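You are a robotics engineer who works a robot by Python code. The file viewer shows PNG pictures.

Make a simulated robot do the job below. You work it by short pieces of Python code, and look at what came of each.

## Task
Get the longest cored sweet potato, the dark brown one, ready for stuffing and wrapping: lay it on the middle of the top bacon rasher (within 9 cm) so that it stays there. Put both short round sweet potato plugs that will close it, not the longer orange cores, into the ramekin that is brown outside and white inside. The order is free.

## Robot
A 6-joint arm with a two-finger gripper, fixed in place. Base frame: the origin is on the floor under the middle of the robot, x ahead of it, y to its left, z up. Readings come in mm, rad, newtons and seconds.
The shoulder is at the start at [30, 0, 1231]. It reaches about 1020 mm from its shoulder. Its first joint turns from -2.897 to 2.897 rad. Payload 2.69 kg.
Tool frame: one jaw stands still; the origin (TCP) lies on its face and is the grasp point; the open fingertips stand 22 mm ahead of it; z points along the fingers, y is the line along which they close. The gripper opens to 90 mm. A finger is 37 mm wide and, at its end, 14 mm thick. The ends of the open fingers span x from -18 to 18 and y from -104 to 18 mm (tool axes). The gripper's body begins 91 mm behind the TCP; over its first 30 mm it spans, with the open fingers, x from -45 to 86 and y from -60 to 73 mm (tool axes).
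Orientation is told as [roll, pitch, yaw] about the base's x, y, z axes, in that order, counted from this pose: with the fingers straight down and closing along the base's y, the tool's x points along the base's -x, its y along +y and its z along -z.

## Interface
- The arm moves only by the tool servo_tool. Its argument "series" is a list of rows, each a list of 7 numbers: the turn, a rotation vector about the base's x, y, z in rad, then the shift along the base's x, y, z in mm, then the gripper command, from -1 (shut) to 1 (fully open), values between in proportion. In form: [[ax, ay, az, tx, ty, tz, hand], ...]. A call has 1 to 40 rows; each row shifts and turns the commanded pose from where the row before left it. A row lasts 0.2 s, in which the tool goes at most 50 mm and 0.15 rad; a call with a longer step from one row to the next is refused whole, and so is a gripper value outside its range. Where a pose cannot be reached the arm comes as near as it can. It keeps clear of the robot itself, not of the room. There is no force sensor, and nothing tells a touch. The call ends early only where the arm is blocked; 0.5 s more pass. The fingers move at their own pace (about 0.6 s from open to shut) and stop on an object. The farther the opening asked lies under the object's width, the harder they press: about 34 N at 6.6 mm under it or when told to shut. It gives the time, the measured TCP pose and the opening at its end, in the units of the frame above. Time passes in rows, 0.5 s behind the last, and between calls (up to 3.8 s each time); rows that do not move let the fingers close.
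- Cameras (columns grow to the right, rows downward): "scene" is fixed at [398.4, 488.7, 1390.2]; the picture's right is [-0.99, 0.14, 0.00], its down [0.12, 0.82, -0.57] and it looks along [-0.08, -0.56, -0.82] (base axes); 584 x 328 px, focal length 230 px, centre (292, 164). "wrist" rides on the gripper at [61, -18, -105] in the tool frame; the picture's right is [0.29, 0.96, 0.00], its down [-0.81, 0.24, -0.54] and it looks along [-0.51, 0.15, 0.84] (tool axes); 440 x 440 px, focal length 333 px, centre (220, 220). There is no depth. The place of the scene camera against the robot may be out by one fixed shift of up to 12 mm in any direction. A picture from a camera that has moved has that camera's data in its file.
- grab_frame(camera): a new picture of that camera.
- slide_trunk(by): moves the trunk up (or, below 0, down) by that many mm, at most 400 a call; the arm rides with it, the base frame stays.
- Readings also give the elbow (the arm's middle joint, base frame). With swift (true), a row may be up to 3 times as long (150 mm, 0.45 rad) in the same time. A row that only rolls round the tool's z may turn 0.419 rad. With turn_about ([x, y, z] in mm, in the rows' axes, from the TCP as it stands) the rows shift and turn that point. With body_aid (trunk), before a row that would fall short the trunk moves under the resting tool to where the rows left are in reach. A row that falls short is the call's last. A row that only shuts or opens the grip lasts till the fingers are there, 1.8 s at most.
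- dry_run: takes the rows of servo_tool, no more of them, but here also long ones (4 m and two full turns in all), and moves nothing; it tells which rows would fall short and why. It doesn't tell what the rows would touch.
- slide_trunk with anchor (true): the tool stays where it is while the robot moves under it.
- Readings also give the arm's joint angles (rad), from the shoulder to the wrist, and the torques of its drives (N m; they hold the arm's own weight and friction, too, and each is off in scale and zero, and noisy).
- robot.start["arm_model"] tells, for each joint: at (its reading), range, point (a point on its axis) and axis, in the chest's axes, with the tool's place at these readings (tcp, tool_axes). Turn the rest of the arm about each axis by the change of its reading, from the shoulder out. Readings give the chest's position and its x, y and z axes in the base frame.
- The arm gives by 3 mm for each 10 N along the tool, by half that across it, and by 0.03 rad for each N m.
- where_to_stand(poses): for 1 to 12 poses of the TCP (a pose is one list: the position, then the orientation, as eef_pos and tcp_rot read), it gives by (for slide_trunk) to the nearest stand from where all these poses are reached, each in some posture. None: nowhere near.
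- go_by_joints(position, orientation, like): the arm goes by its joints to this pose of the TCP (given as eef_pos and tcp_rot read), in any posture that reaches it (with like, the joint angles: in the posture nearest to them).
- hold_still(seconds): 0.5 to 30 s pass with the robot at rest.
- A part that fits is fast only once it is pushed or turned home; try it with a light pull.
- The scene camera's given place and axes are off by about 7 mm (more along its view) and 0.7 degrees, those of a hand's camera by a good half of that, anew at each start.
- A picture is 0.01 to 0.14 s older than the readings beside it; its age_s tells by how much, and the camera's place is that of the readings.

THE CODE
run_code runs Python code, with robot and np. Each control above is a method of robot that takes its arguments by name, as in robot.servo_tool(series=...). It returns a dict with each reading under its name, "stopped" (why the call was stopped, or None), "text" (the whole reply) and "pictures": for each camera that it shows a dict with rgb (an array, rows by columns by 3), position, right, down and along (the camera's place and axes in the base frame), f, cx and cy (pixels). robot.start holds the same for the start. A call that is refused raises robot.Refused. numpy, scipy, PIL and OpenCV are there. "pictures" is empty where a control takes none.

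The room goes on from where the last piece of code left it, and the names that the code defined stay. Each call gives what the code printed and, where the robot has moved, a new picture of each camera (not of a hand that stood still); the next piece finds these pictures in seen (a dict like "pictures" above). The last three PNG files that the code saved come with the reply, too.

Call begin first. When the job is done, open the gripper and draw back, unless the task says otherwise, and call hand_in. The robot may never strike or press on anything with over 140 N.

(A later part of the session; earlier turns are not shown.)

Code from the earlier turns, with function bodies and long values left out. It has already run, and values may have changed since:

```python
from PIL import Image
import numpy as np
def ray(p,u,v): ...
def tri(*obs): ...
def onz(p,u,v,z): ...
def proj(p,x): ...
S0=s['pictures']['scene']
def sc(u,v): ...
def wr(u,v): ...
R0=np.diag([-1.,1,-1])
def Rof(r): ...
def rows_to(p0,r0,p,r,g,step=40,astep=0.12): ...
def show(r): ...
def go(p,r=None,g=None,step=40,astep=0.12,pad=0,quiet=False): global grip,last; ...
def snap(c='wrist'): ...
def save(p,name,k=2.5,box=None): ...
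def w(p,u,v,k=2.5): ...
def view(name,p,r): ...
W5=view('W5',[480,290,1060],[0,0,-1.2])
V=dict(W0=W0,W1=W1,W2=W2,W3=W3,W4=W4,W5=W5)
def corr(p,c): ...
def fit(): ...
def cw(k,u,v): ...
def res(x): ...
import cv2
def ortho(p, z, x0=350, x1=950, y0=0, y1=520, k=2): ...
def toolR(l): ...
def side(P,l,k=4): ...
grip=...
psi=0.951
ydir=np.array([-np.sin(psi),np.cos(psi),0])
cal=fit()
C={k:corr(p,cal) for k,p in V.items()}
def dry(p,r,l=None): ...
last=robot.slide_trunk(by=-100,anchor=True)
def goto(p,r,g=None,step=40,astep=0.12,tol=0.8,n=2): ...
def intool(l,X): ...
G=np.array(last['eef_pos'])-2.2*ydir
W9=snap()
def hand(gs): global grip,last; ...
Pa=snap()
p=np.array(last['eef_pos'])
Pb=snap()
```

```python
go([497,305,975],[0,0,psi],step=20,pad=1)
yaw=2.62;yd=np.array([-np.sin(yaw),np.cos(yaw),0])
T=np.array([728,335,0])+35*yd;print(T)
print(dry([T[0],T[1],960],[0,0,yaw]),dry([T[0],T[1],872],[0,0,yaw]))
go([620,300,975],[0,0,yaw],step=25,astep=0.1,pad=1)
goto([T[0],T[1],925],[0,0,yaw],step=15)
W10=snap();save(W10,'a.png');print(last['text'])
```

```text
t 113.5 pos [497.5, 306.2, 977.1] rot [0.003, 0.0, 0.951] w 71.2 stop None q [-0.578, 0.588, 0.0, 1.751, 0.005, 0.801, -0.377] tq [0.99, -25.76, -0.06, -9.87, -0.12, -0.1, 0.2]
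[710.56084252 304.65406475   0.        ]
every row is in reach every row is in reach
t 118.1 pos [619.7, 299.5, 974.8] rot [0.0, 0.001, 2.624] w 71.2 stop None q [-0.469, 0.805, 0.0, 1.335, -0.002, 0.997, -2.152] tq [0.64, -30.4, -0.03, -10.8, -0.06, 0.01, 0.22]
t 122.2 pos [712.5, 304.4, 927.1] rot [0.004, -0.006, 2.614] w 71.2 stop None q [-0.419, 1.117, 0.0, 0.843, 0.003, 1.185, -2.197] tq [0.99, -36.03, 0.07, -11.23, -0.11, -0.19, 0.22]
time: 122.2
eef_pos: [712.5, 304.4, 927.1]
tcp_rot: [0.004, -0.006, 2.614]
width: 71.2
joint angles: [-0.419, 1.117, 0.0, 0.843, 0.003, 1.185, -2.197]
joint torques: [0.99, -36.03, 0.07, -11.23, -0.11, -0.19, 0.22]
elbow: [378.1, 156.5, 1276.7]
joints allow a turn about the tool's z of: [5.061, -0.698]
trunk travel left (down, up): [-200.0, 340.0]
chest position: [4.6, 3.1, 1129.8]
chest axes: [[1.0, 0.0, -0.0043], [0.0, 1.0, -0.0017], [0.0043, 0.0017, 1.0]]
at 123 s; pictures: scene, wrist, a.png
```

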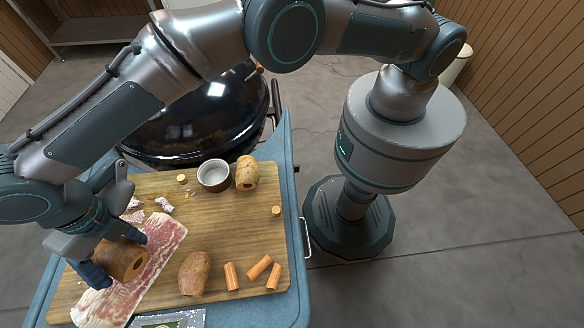

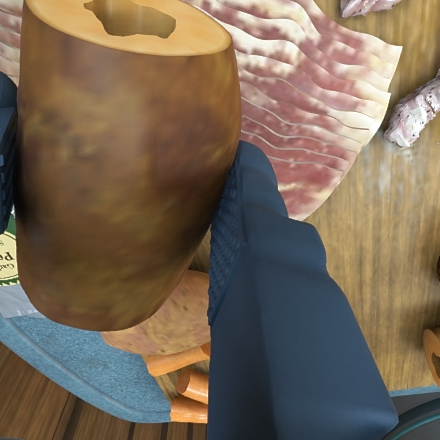

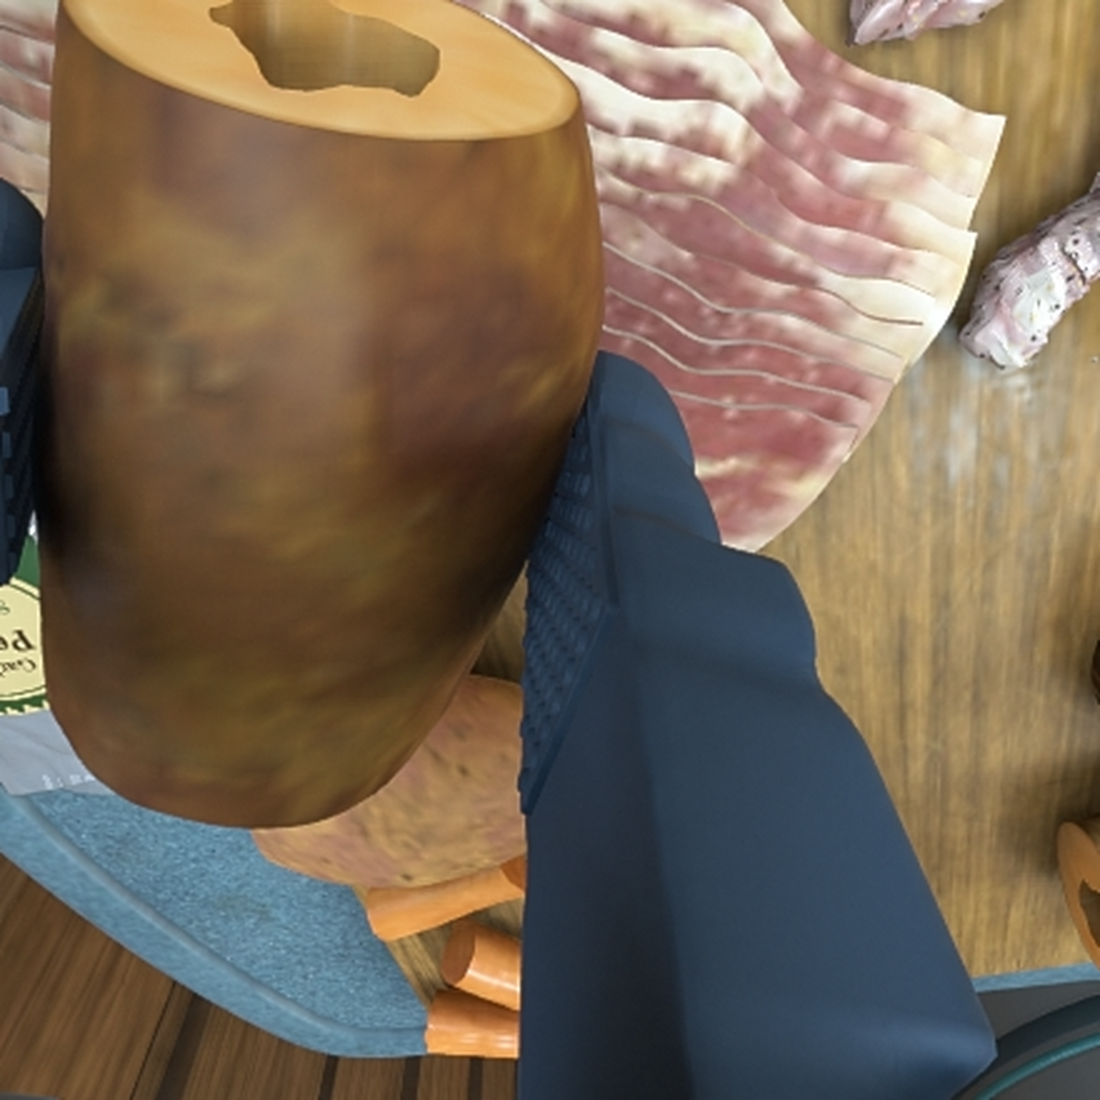

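```python
V['W10']=W10;C['W10']=corr(W10,cal)
ub=np.array([0.5,0.866,0]);vb=np.array([0.866,-0.5,0]);B0=np.array([740,332,0.])
def rect(p,z,k=2):
    a,b=np.meshgrid(np.arange(-80,80,1/k),np.arange(140,-140,-1/k))
    X=B0+a[...,None]*vb+b[...,None]*ub;X[...,2]=z
    r=X-p['position'];d=r@p['along']
    u=p['cx']+p['f']*(r@p['right'])/d-.5;v=p['cy']+p['f']*(r@p['down'])/d-.5
    return cv2.remap(np.ascontiguousarray(p['rgb']),u.astype('f4'),v.astype('f4'),cv2.INTER_CUBIC)
def grid(im,k):
    im=im.copy()
    for a in range(-60,80,20):
        cv2.line(im,(int((a+80)*k),0),(int((a+80)*k),20),(0,255,255),1);cv2.putText(im,str(a),(int((a+80)*k)+2,32),0,.45,(0,0,255),1)
        for b in range(-120,140,20):cv2.circle(im,(int((a+80)*k),int((140-b)*k)),1,(0,0,255),-1)
    for b in range(-120,140,20):cv2.putText(im,str(b),(2,int((140-b)*k)),0,.45,(0,0,255),1)
    return im
Image.fromarray(np.hstack([grid(rect(C[k],848,3.5),3.5) for k in ['W3','W4','W10']])).save('a.png')
def ncc(a,b,s=8):
    a=a.astype('f4').mean(2);b=b.astype('f4').mean(2)
    a=cv2.GaussianBlur(a,(0,0),1.5)-cv2.GaussianBlur(a,(0,0),6);b=cv2.GaussianBlur(b,(0,0),1.5)-cv2.GaussianBlur(b,(0,0),6)
    f=lambda x:cv2.GaussianBlur(x,(0,0),s)
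    return f(a*b)/np.sqrt(f(a*a)*f(b*b)+1e-3)
zs=np.arange(830,870,1.)
for pair in [('W3','W5'),('W3','W2'),('W4','W7'),('W3','W0'),('W3','W6')]:
    N=np.array([ncc(rect(C[pair[0]],z),rect(C[pair[1]],z)) for z in zs])
    print(pair)
    for b in [60,30,0,-30,-60,-90]:
        row=[]
        for a in range(-55,60,10):
            c=N[:,int((140-b)*2),int((a+80)*2)];i=c.argmax();row.append('%3d'%zs[i] if c[i]>0.75 else '  .')
        print('%4d'%b,' '.join(row))
```

```text
('W3', 'W5')
  60   .   .   .   .   .   .   .   .   .   .   .   .
  30   .   .   .   .   .   .   .   .   .   .   .   .
   0 845 847 851 851 855 854 855   .   .   .   . 847
 -30 844 848 850 853 855 855 855 855 852 848 847 845
 -60 844 848 851 853 855 855 856   .   . 851 849 845
 -90 845 850 851 852 856 856 855 855 852 848 846 844
('W3', 'W2')
  60   .   .   .   .   .   .   .   .   .   .   .   .
  30   .   .   .   .   .   .   .   .   .   .   .   .
   0   .   .   .   .   .   .   .   .   .   .   .   .
 -30   .   .   .   .   .   .   .   .   .   .   .   .
 -60   .   . 848   . 854   .   .   .   .   .   .   .
 -90 846   . 854 854   .   .   .   .   .   .   .   .
('W4', 'W7')
  60 833   .   . 850   .   .   .   .   .   .   .   .
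  30 830   .   .   .   .   .   .   .   .   .   .   .
   0 830   . 846   .   .   .   .   .   .   .   .   .
 -30 830 844 846   .   .   .   .   .   .   .   .   .
 -60   .   .   .   .   .   .   .   .   .   .   .   .
 -90   .   .   .   .   .   .   .   .   .   .   .   .
('W3', 'W0')
  60 845 847 850 853 855 855 855 856   .   .   . 846
  30 845 848 850 852 854 855 855 855 854 856   .   .
   0 846 847 851 852 855 855 856 855   .   .   . 847
 -30 845 847 850 853 855 855 854 855   .   .   . 846
 -60 846 848 850 853   .   . 855   .   .   . 849 846
 -90 846 849 851 852 855 855 856 856   .   . 847 847
('W3', 'W6')
  60 844 844 847 850 851 852 852 852 850 847 846 844
  30 843 844 846 849 851 851 851 851 851 851 850 849
   0 844 845 848 849 851 852 852 852 851 848 846 844
 -30   .   .   . 851 852 852 852 852 851 848 846 843
 -60   .   .   .   .   .   .   .   .   . 848 846 844
 -90   .   .   .   .   .   .   .   .   .   .   .   .
at 123 s; pictures: a.png
```

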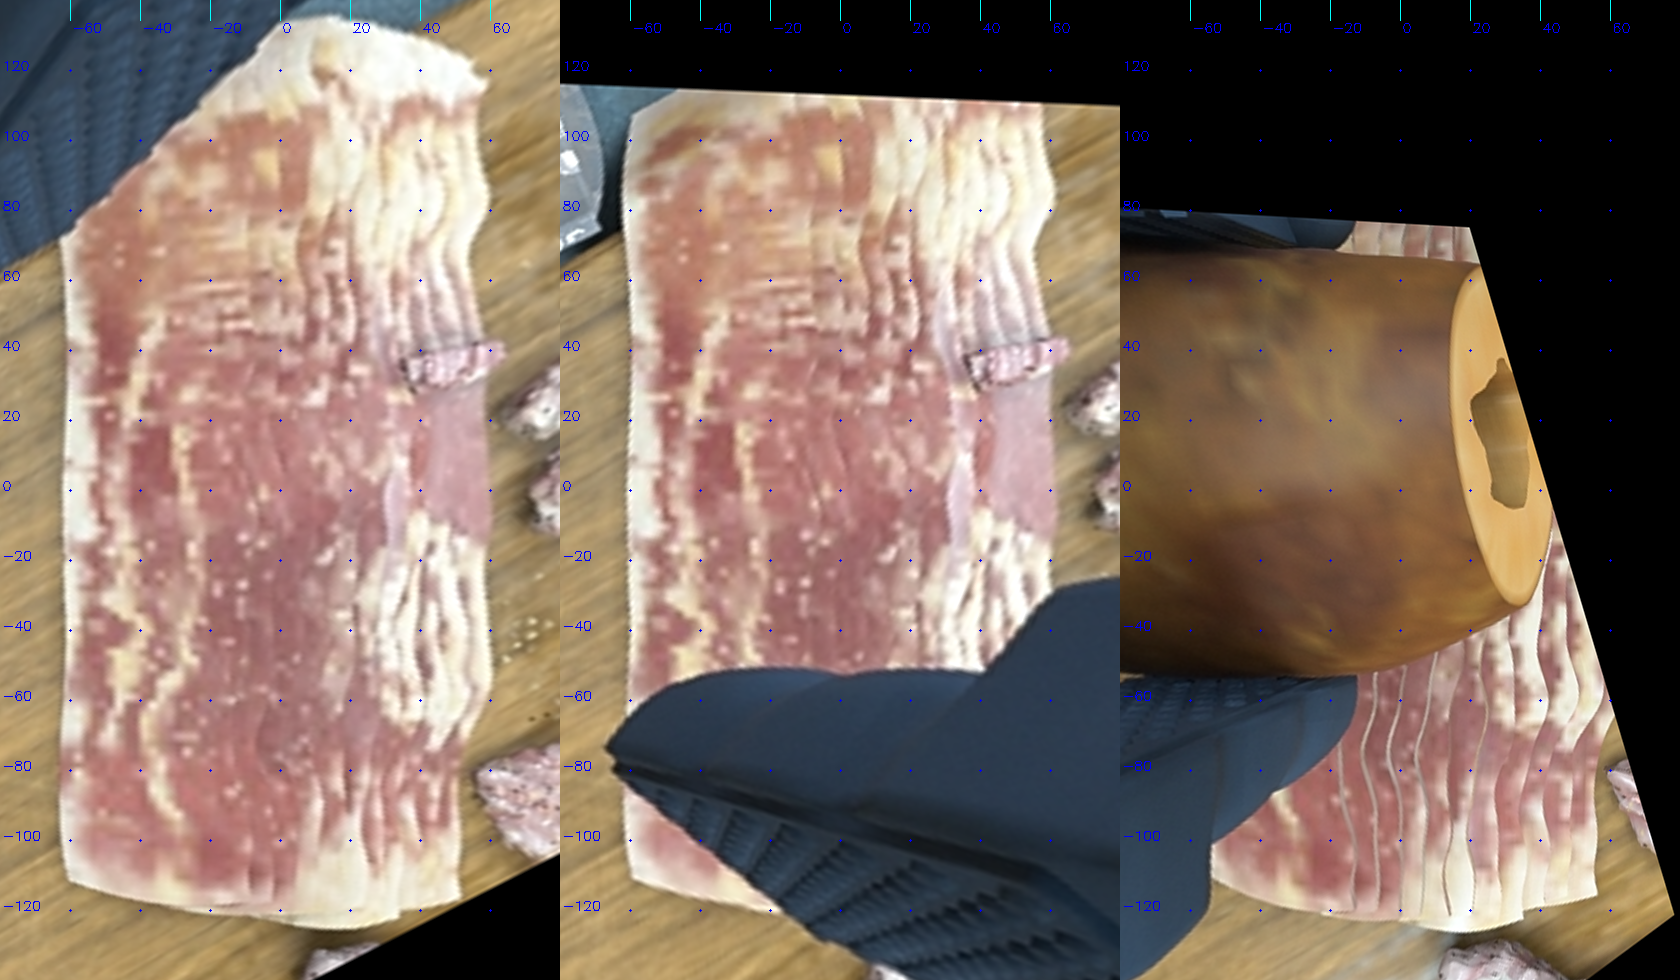

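```python
rp=[0,0.15,2.62];Rp=Rof(rp)@R0
contact=B0-25*vb+0*ub;contact[2]=853
Tp=contact-Rp@np.array([0,-35,31.5]);print(Tp,Rp[:,2],Rp[:,0])
goto(Tp+[0,0,25],rp,step=10,astep=0.05)
def rel(d,n=1,pad=2,g=None,rv=(0,0,0)):
    global last,grip
    if g is not None:grip=g
    last=robot.servo_tool(series=[[float(x) for x in list(np.array(rv)/n)+list(np.array(d)/n)+[grip]]]*n+[[0,0,0,0,0,0,float(grip)]]*pad);show(last)
    return last
z0=last['eef_pos'][2]
rel([0,0,Tp[2]+7-z0],3)
ims=[snap()['rgb']]
for i in range(3):
    rel([0,0,-2.5]);ims.append(snap()['rgb'])
Image.fromarray(np.vstack([np.hstack(ims[:2]),np.hstack(ims[2:])])).save('a.png')
save(snap('scene'),'b.png',6,(50,190,210,328))
```

```text
[696.82948661 316.49953236 884.14628895] [ 0.12956685 -0.07445929 -0.98877108] [ 0.85729095 -0.4926667   0.14943813]
t 129.9 pos [697.8, 316.3, 910.7] rot [0.002, 0.149, 2.614] w 71.2 stop None q [-0.483, 1.042, 0.0, 1.051, -0.152, 0.97, -2.051] tq [0.1, -34.19, -0.25, -11.23, -0.33, -0.22, 0.32]
t 131.3 pos [697.0, 316.4, 888.9] rot [0.002, 0.149, 2.614] w 71.2 stop None q [-0.483, 1.068, 0.0, 1.054, -0.155, 0.942, -2.046] tq [0.78, -34.43, 0.0, -11.19, -0.31, -0.12, 0.21]
t 132.6 pos [697.3, 316.9, 887.4] rot [0.002, 0.149, 2.614] w 71.2 stop None q [-0.483, 1.072, 0.0, 1.054, -0.157, 0.939, -2.044] tq [1.19, -35.27, -0.08, -10.75, -0.33, -0.35, 0.29]
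t 133.9 pos [697.9, 316.0, 885.0] rot [0.002, 0.149, 2.614] w 71.2 stop None q [-0.483, 1.075, 0.0, 1.054, -0.157, 0.935, -2.044] tq [0.82, -35.74, -0.39, -11.03, -0.3, -0.37, 0.2]
t 135.1 pos [697.1, 314.0, 882.2] rot [0.002, 0.149, 2.614] w 71.2 stop None q [-0.482, 1.077, 0.0, 1.058, -0.157, 0.93, -2.044] tq [0.49, -35.68, -0.08, -10.98, -0.34, -0.35, 0.27]
at 137 s; pictures: scene, wrist, a.png, b.png
```

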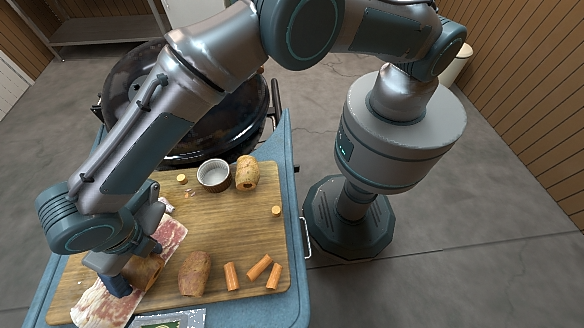

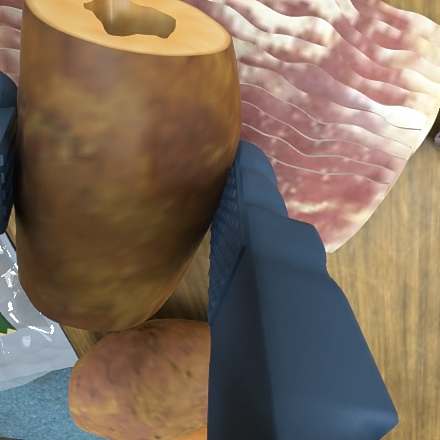

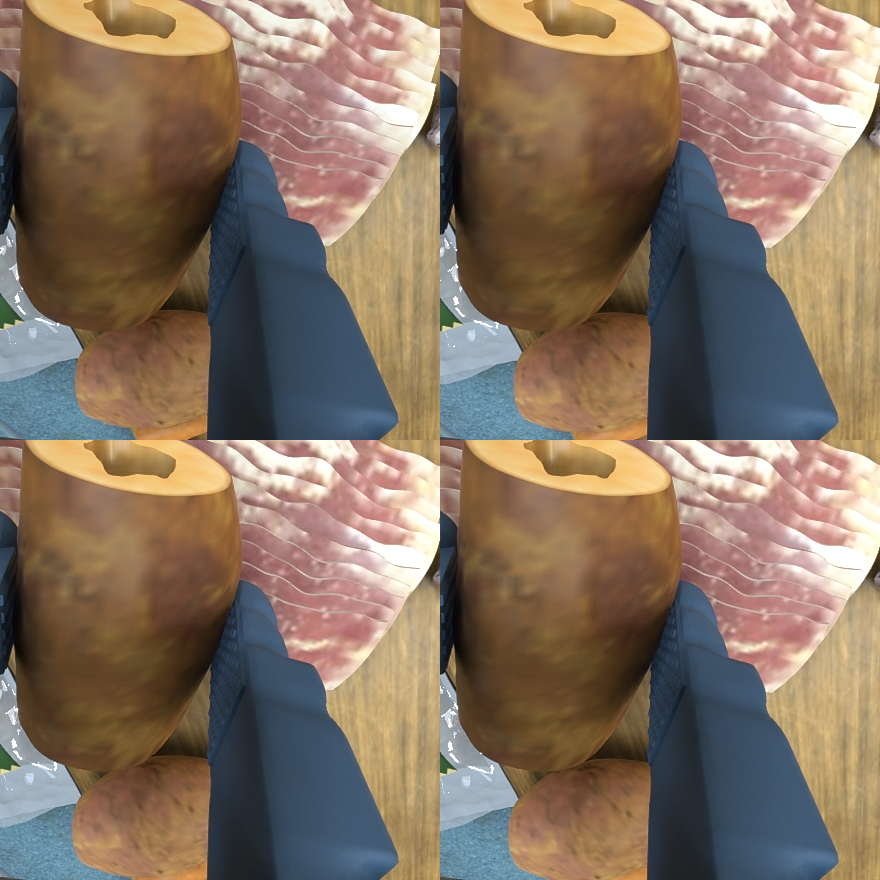

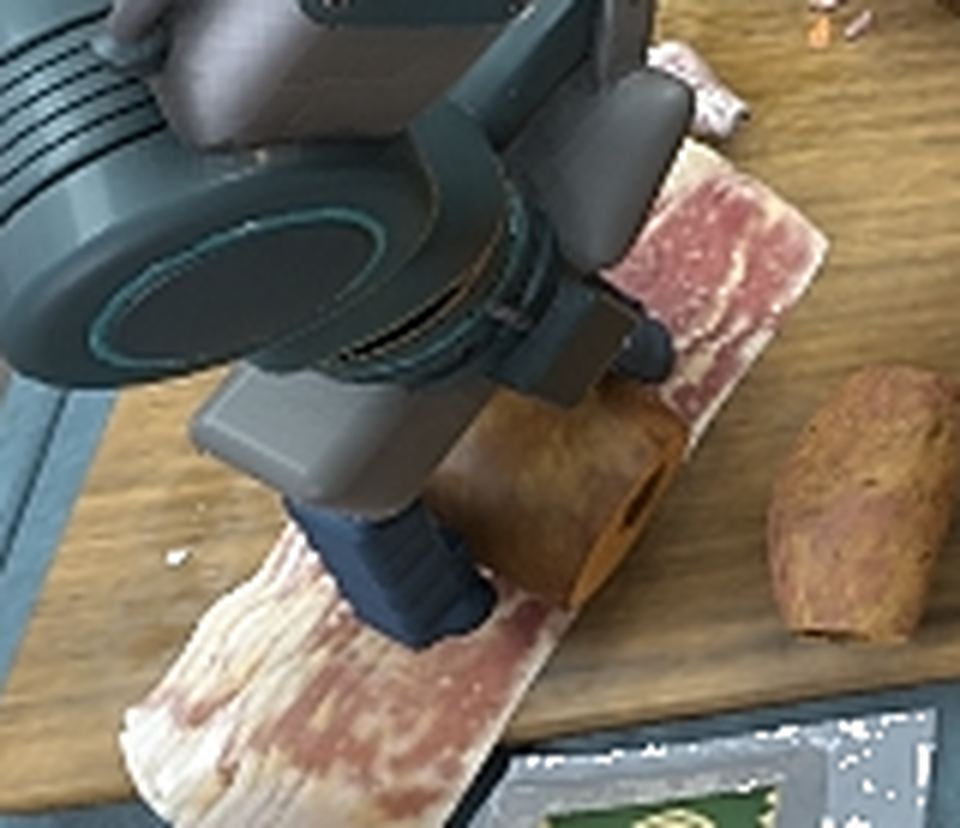

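```python
for i in range(5):
    rel([0,0,-2])
    if last['joint torques'][1]>-33.0:break
save(snap('scene'),'b.png',6,(50,190,210,328))
```

```text
t 142.0 pos [697.3, 315.5, 880.1] rot [0.002, 0.149, 2.614] w 71.2 stop None q [-0.482, 1.082, 0.0, 1.056, -0.157, 0.929, -2.044] tq [0.33, -35.67, -0.24, -10.93, -0.41, -0.39, 0.24]
t 142.9 pos [697.6, 314.3, 879.3] rot [0.0, 0.149, 2.614] w 71.2 stop None q [-0.482, 1.082, 0.0, 1.056, -0.157, 0.925, -2.042] tq [0.24, -33.77, -0.34, -10.66, -0.23, -0.27, 0.19]
t 144.0 pos [697.0, 315.1, 879.1] rot [-0.005, 0.149, 2.615] w 71.2 stop None q [-0.482, 1.084, 0.0, 1.058, -0.157, 0.92, -2.044] tq [0.74, -32.01, -0.21, -9.73, -0.26, -0.41, 0.27]
at 145 s; pictures: scene, wrist, b.png
```

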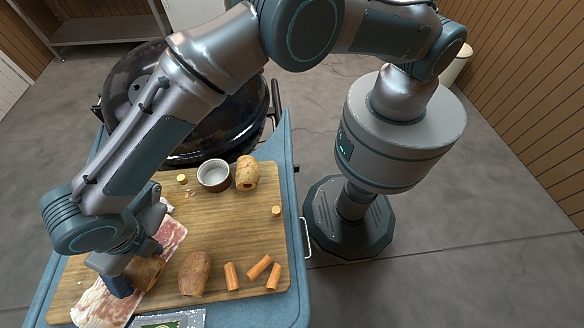

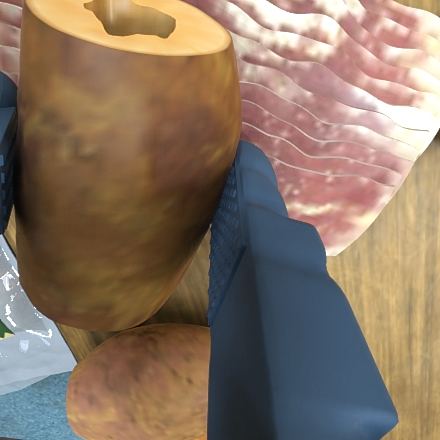

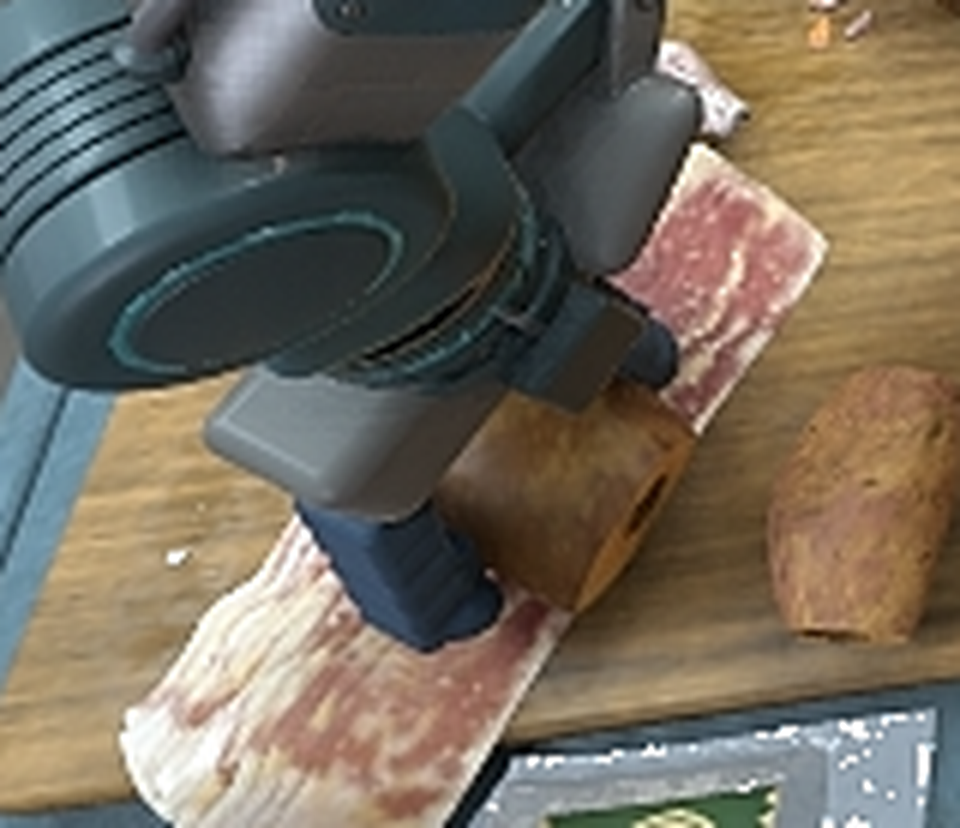

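```python
ims=[snap()['rgb']]
rel([0,0,1],pad=0)
hand([0.4,0.48,0.56,0.63,0.7,0.7,0.7]);ims.append(snap()['rgb'])
hand([0.8,0.9,1,1,1]);ims.append(snap()['rgb'])
rel(4*Rp[:,1],2,pad=4);ims.append(snap()['rgb'])
Image.fromarray(np.vstack([np.hstack(ims[:2]),np.hstack(ims[2:])])).save('a.png')
save(snap('scene'),'b.png',6,(50,190,210,328))
```

```text
t 149.6 pos [696.6, 315.3, 879.6] rot [-0.003, 0.149, 2.615] w 71.2 stop None q [-0.483, 1.082, 0.0, 1.058, -0.157, 0.922, -2.042] tq [0.83, -32.95, -0.25, -10.24, -0.43, -0.27, 0.32]
t 151.6 pos [696.7, 318.0, 878.2] rot [0.003, 0.149, 2.618] w 76.5 stop None q [-0.483, 1.087, 0.0, 1.051, -0.159, 0.929, -2.044] tq [0.71, -33.3, -0.25, -10.13, -0.31, -0.15, 0.22]
t 153.9 pos [696.8, 317.7, 878.3] rot [0.004, 0.151, 2.618] w 90.0 stop None q [-0.485, 1.087, 0.0, 1.051, -0.162, 0.929, -2.04] tq [0.83, -33.59, -0.47, -9.86, -0.32, -0.12, 0.32]
t 155.8 pos [695.6, 313.3, 877.9] rot [0.004, 0.151, 2.618] w 90.0 stop None q [-0.482, 1.08, 0.0, 1.068, -0.164, 0.918, -2.04] tq [0.82, -32.95, -0.35, -9.66, -0.31, -0.11, 0.15]
at 157 s; pictures: scene, wrist, a.png, b.png
```

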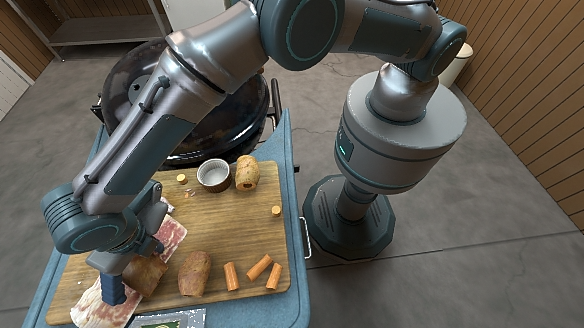

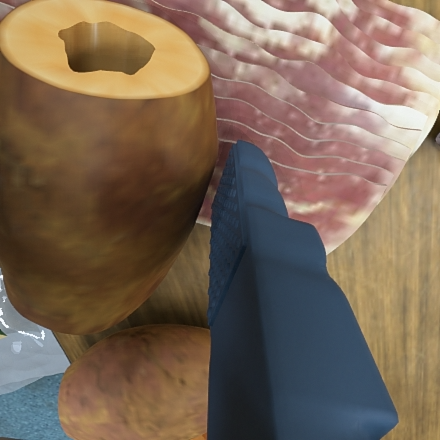

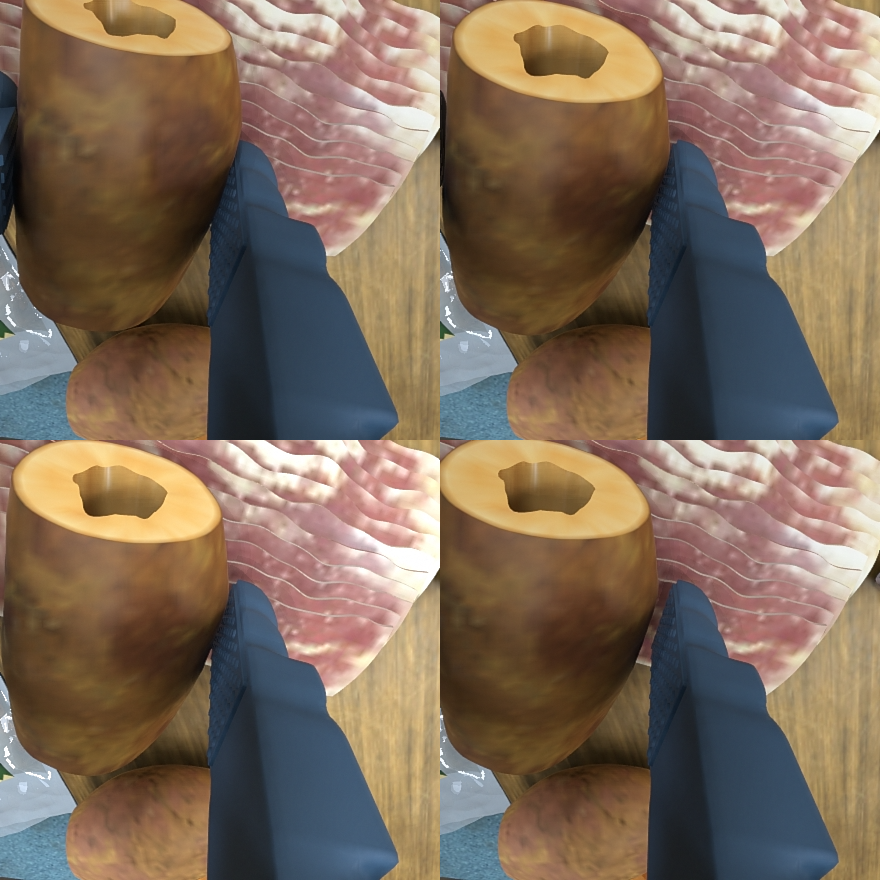

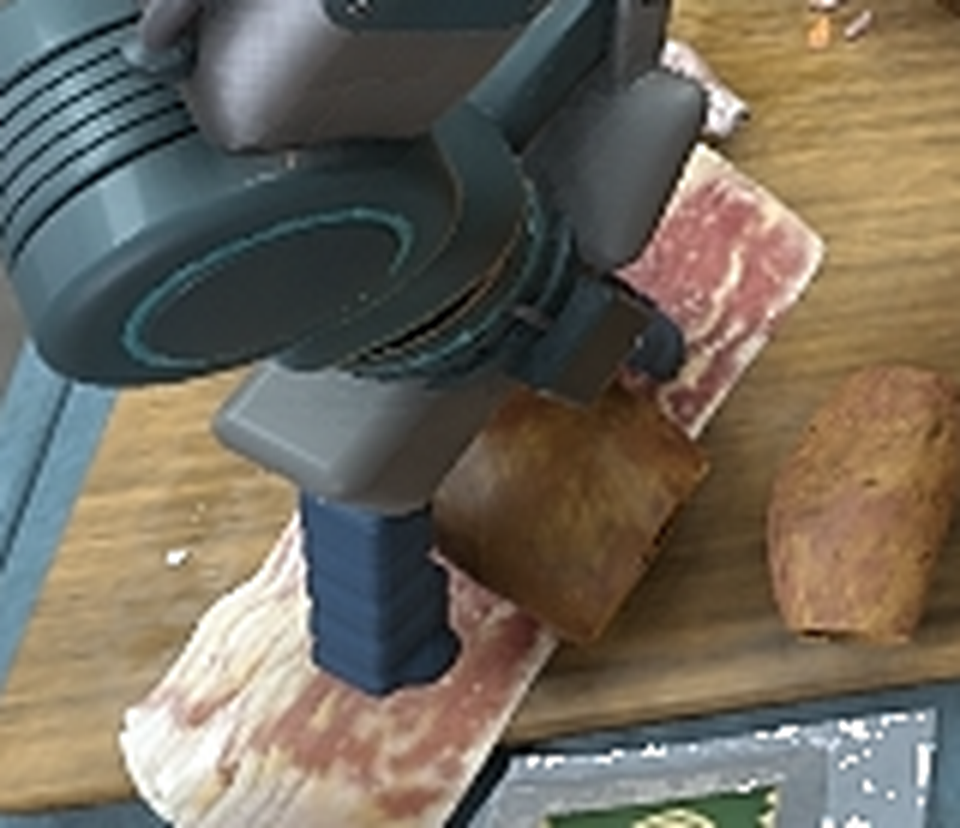

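```python
rel(-90*Rp[:,2],6,pad=1)
Wa=snap();save(Wa,'a.png')
go([660,300,1010],[0,0,2.62],step=25)
goto([640,270,980],[0,-0.1,1.047],step=25,n=0)
Wb=snap();save(Wb,'b.png');save(snap('scene'),'c.png',6,(50,190,210,328))
```

```text
t 163.3 pos [684.5, 317.9, 967.3] rot [0.004, 0.151, 2.618] w 90.0 stop None q [-0.497, 0.942, 0.0, 1.091, -0.152, 1.031, -2.047] tq [0.8, -31.6, -0.09, -10.35, -0.3, -0.12, 0.26]
t 166.2 pos [658.9, 300.9, 1009.4] rot [-0.004, 0.002, 2.619] w 90.0 stop None q [-0.447, 0.859, 0.0, 1.127, 0.0, 1.148, -2.173] tq [0.62, -30.29, 0.29, -10.43, -0.01, 0.02, 0.29]
t 169.6 pos [640.3, 269.4, 980.7] rot [0.004, -0.099, 1.044] w 90.0 stop None q [-0.394, 0.77, 0.0, 1.389, 0.077, 0.902, -0.695] tq [0.53, -29.25, 0.28, -9.54, -0.18, -0.19, 0.26]
at 171 s; pictures: scene, wrist, a.png, b.png, c.png
```

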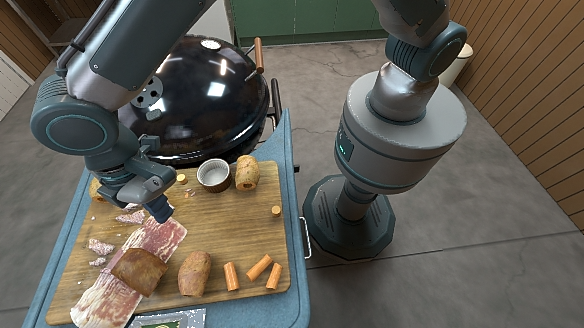

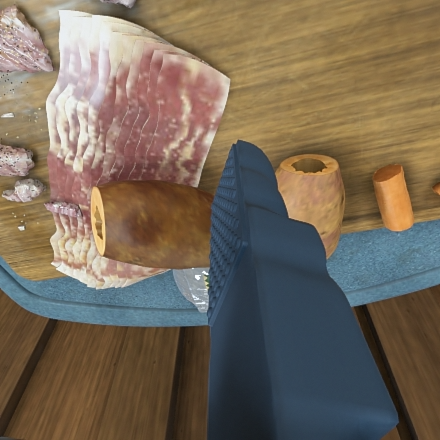

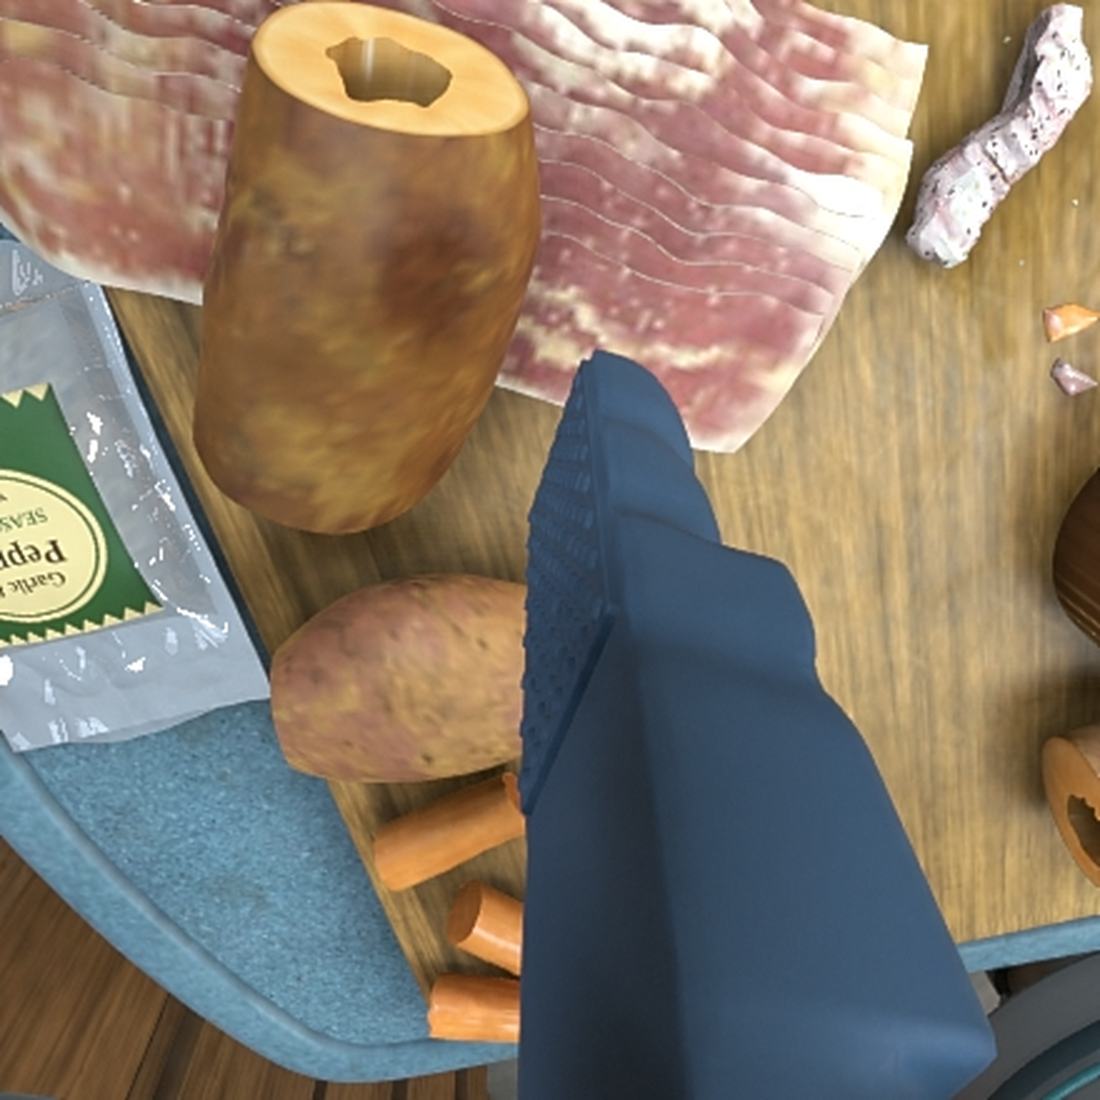

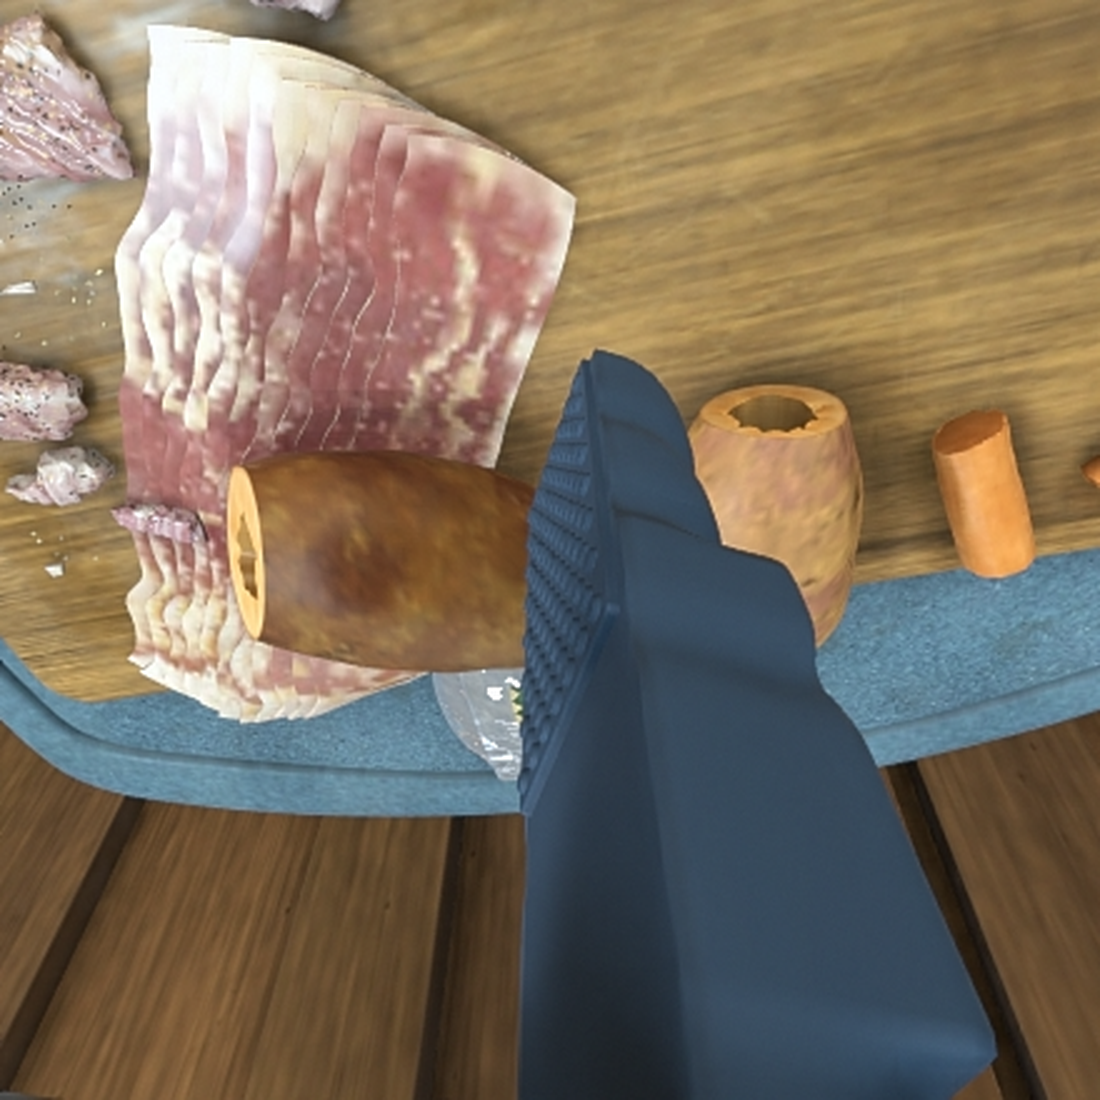

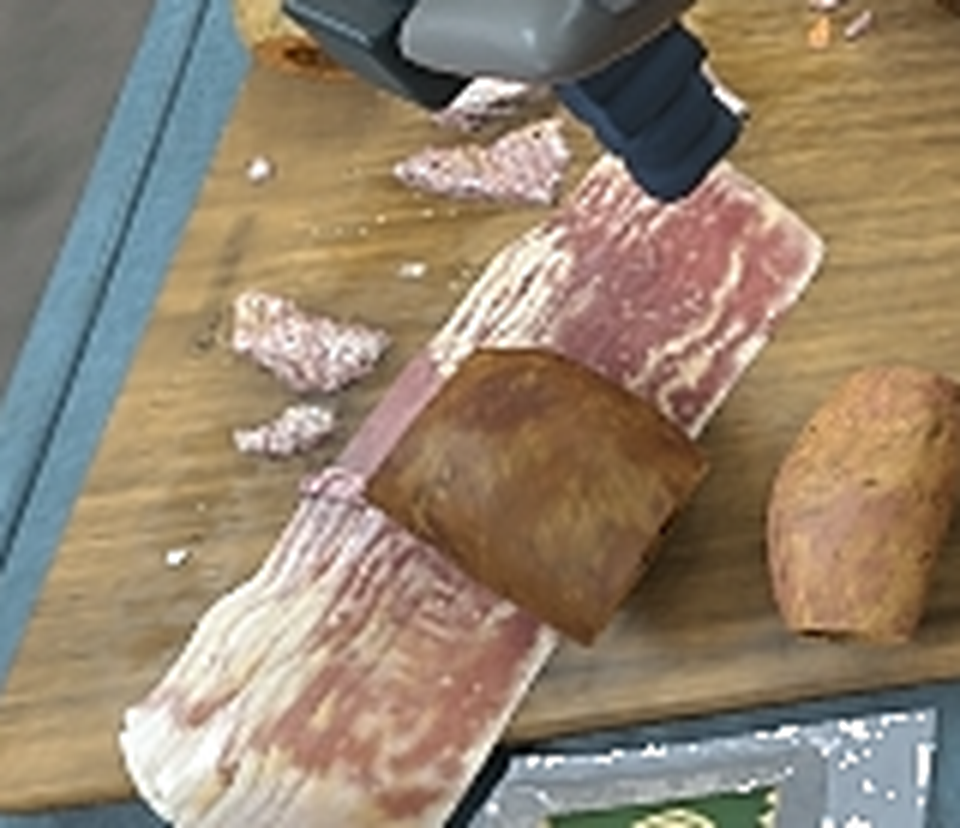

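```python
C['Wa']=corr(Wa,cal);C['Wb']=corr(Wb,cal)
h=tri(cw('Wa',388,72),cw('Wb',248,555));print('small-end hole',h,(h[0]-B0)@vb,(h[0]-B0)@ub)
print('corner',tri(cw('Wa',736,452),cw('Wb',576,198)))
print(dry([600,310,930],[0,-0.45,0.9]))
goto([600,310,930],[0,-0.45,0.9],step=25,n=0)
Wc=snap();save(Wc,'a.png');C['Wc']=corr(Wc,cal)
go([600,330,990],[0,-0.2,0.3],step=25)
print(dry([590,420,985],[0,-0.3,-0.2]))
goto([590,420,985],[0,-0.3,-0.2],step=25,n=0)
Wd=snap();save(Wd,'b.png');C['Wd']=corr(Wd,cal)
```

```text
small-end hole (array([749.1, 330.7, 890.7]), [0.2, 0.2]) 8.530600000000025 3.4242000000000017
corner (array([635.3, 264.8, 845.1]), [0.5, 0.5])
every row is in reach
t 177.2 pos [601.3, 309.2, 927.3] rot [-0.005, -0.452, 0.905] w 90.0 stop None q [-0.426, 0.696, 0.0, 1.785, 0.688, 0.314, -1.1] tq [0.93, -26.21, -0.28, -8.36, 0.16, -0.34, 0.18]
t 180.5 pos [599.4, 331.8, 991.7] rot [0.0, -0.198, 0.299] w 90.0 stop None q [-0.545, 0.681, 0.0, 1.532, -0.072, 0.735, 0.295] tq [0.86, -27.44, -0.01, -9.07, -0.31, -0.37, 0.27]
every row is in reach
t 182.5 pos [589.4, 420.7, 985.2] rot [0.002, -0.296, -0.2] w 90.0 stop None q [-0.724, 0.789, 0.0, 1.363, -0.323, 0.827, 1.124] tq [0.51, -29.54, 0.07, -9.76, -0.41, -0.29, 0.13]
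at 183 s; pictures: scene, wrist, a.png, b.png
```

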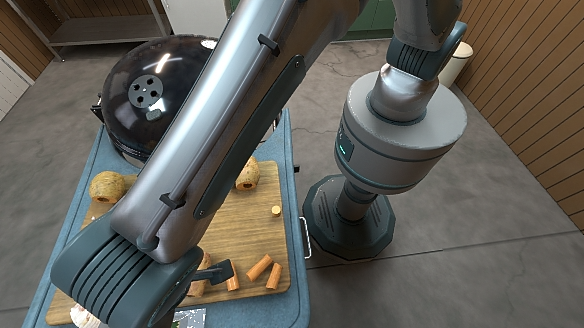

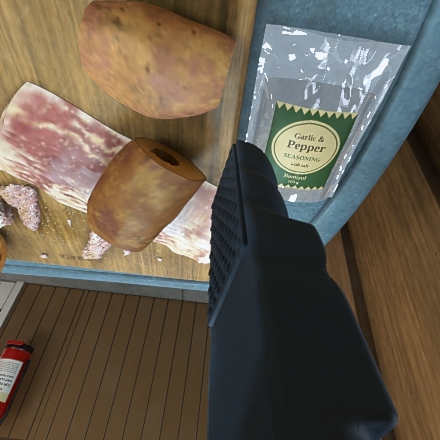

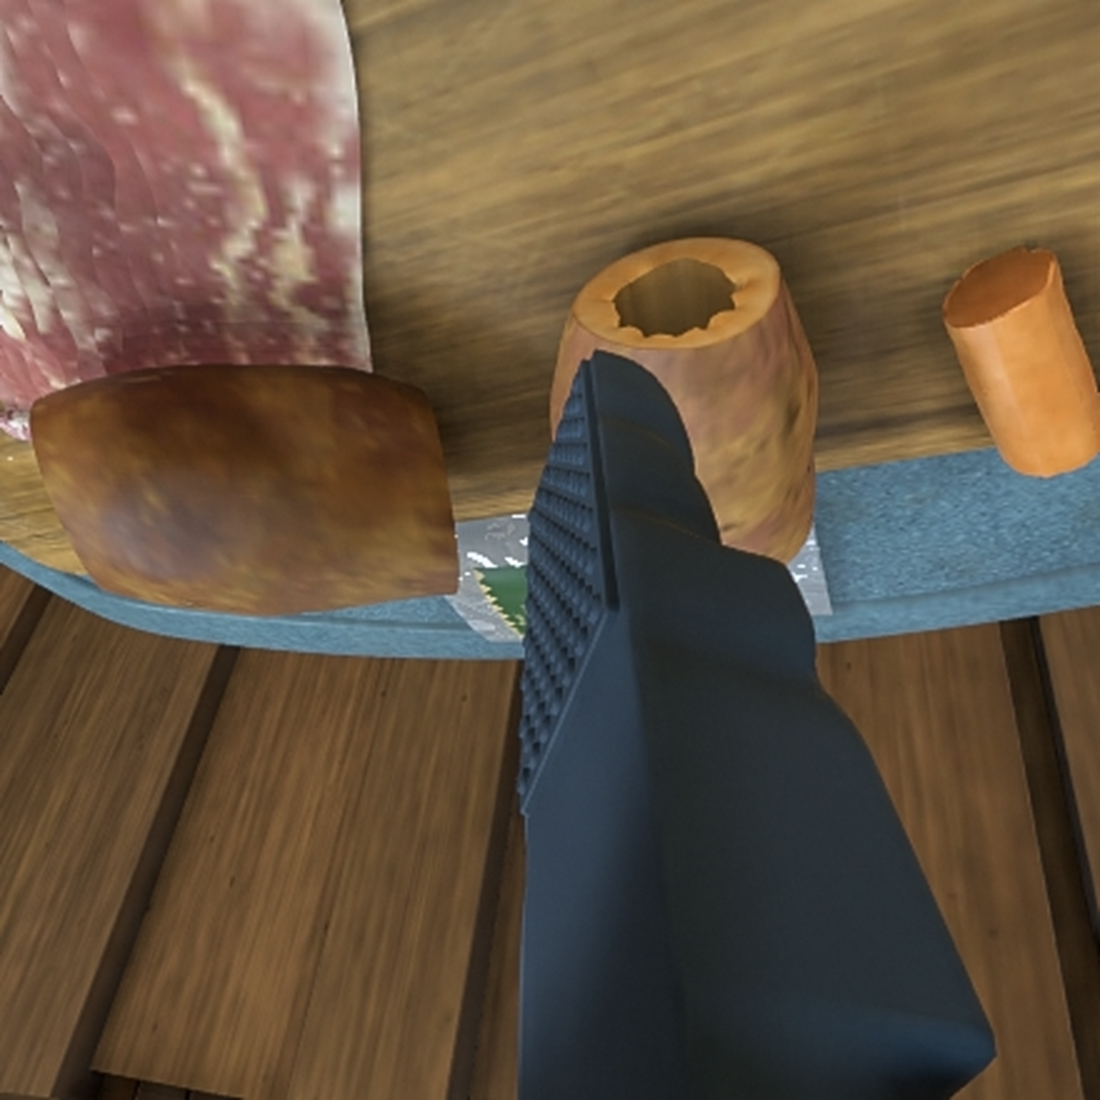

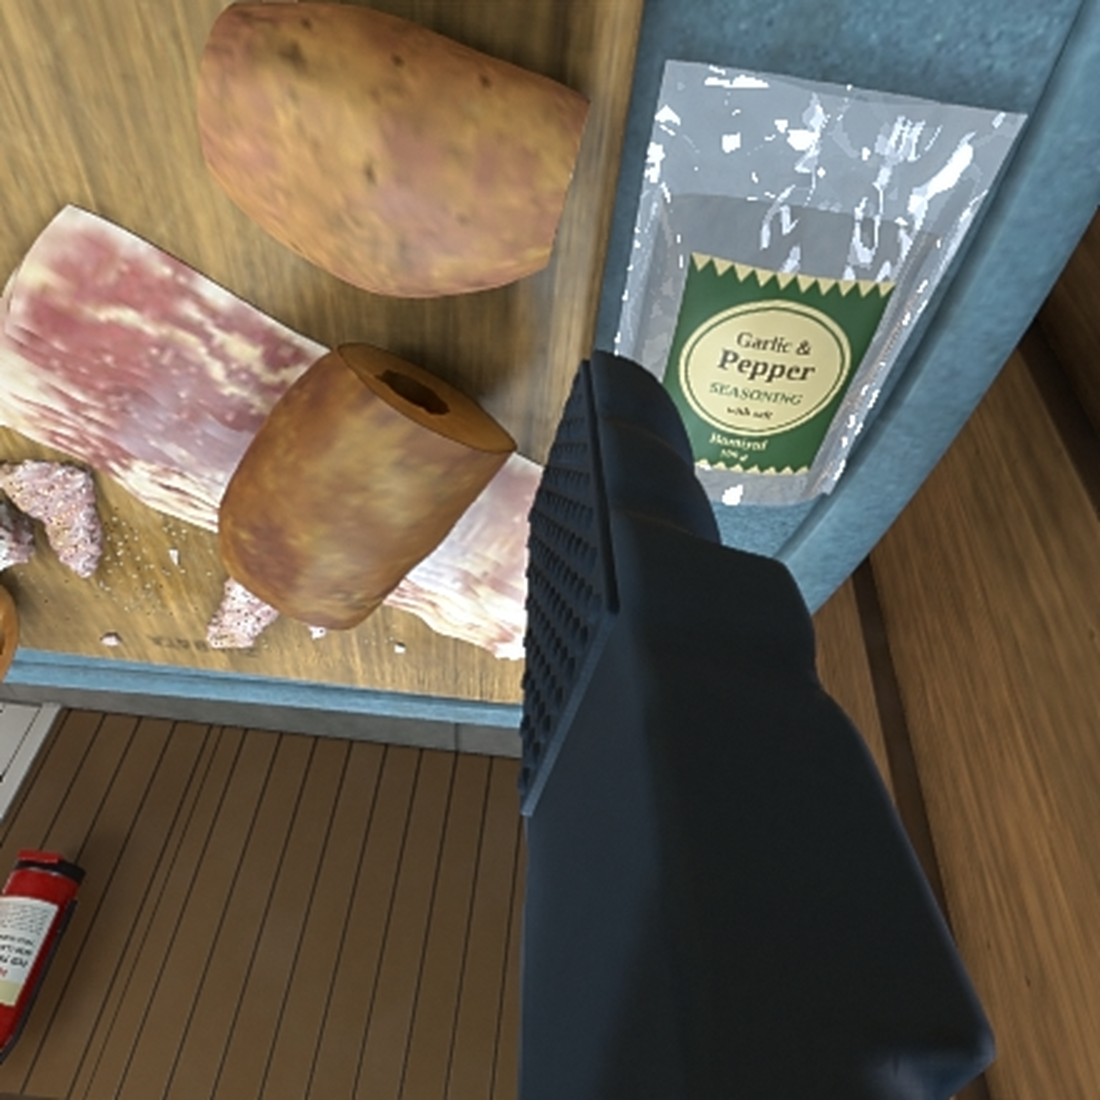

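```python
o1,d1=ray(*cw('Wc',428,400));o2,d2=ray(*cw('Wc',459,590));n=np.cross(d1,d2);n/=np.linalg.norm(n);print('n',n,n@vb,n@ub)
def onpl(ob,o0,n):
    o,d=ray(*ob);return o+d*((o0-o)@n)/(d@n)
for uv in [(415,392),(338,348),(516,447),(370,346),(410,357),(450,378),(490,410),(410,420)]:
    X=onpl(cw('Wd',*uv),o1,n);print(uv,X.round(1),round((X-B0)@vb,1),round((X-B0)@ub,1))
save(Wd,'a.png',10,(120,120,220,200))
# board height by stereo on its grain
def patchz(k1,k2,c,zs=np.arange(825,855,.5),half=25):
    out=[]
    for z in zs:
        ims=[]
        for k in (k1,k2):
            p=C[k];a,b=np.meshgrid(np.arange(-half,half,.5),np.arange(-half,half,.5))
            r=np.stack([c[0]+a,c[1]+b,np.full_like(a,z)],-1)-p['position'];d=r@p['along']
            u=p['cx']+p['f']*(r@p['right'])/d-.5;v=p['cy']+p['f']*(r@p['down'])/d-.5
            g=cv2.remap(p['rgb'].astype('f4').mean(2),u.astype('f4'),v.astype('f4'),cv2.INTER_CUBIC)
            g=cv2.GaussianBlur(g,(0,0),1.5)-cv2.GaussianBlur(g,(0,0),8);ims.append(g/ (np.linalg.norm(g)+1e-6))
        out.append((ims[0]*ims[1]).sum())
    i=int(np.argmax(out));return zs[i],round(out[i],2)
C['W9']=corr(W9,cal)
for k1,k2,c in [('Wc','W4',(580,250)),('Wb','W4',(580,230)),('Wb','Wa',(600,230)),('W7','W5',(445,300)),('W8','W5',(445,300)),('W9','W5',(460,320)),('W2','W4',(720,130))]:
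    print(k1,k2,patchz(k1,k2,c,half=18))
```

```text
n [ 0.8684517  -0.37952093  0.31899139] 0.9418396375403527 0.10556073000425008
(415, 392) [667.  376.1 872.1] -85.3 1.7
(338, 348) [658.5 351.6 865.9] -80.4 -23.7
(516, 447) [678.9 408.8 878.4] -91.3 36.0
(370, 346) [666.  358.  853.1] -77.1 -14.4
(410, 357) [673.3 369.5 846.8] -76.5 -0.9
(450, 378) [678.7 383.2 848.6] -78.7 13.6
(490, 410) [681.2 398.2 859.5] -84.0 28.0
(410, 420) [660.7 378.7 892.2] -92.0 0.8
Wc W4 (np.float64(825.0), np.float32(0.0))
Wb W4 (np.float64(849.0), np.float32(0.22))
Wb Wa (np.float64(844.5), np.float32(0.26))
W7 W5 (np.float64(841.0), np.float32(0.99))
W8 W5 (np.float64(839.0), np.float32(0.98))
W9 W5 (np.float64(841.0), np.float32(0.73))
W2 W4 (np.float64(840.5), np.float32(0.44))
at 183 s; pictures: a.png
```

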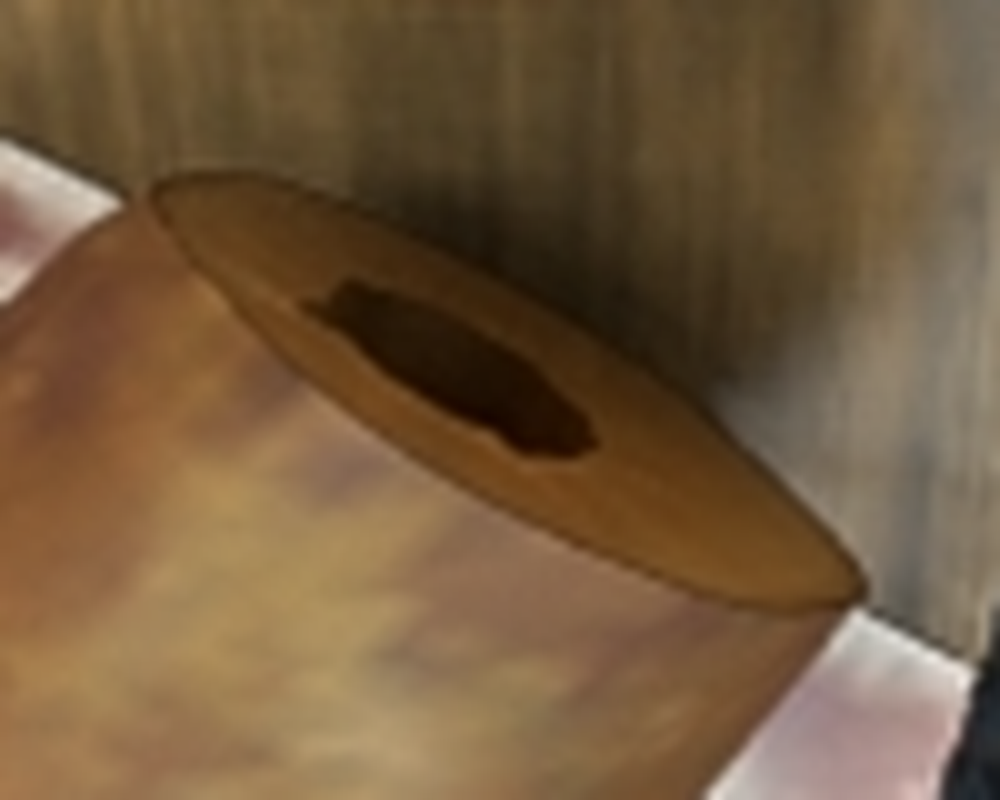

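```python
go([520,300,1020],[0,0,-0.9],step=30)
go([620,220,1020],[0,0,-1.57],step=30,pad=2)
We=snap();C['We']=corr(We,cal)
def bright(p,name,k=2.5,box=None,g=0.55):
    q=dict(p);q['rgb']=(255*(p['rgb']/255.)**g).astype('u1');save(q,name,k,box)
bright(We,'a.png');bright(W5,'b.png');bright(S0,'c.png',5,(80,20,300,200))
```

```text
t 189.2 pos [520.1, 300.1, 1019.6] rot [-0.001, -0.004, -0.897] w 90.0 stop None q [-0.552, 0.559, 0.0, 1.66, -0.005, 0.922, 1.452] tq [1.22, -24.26, 0.09, -9.18, -0.1, -0.03, 0.19]
t 191.2 pos [620.2, 218.1, 1020.8] rot [-0.001, -0.005, -1.573] w 90.0 stop None q [-0.358, 0.677, 0.0, 1.44, -0.005, 1.023, 1.932] tq [0.4, -27.21, -0.11, -9.49, -0.21, -0.1, 0.28]
at 192 s; pictures: scene, wrist, a.png, b.png, c.png
```

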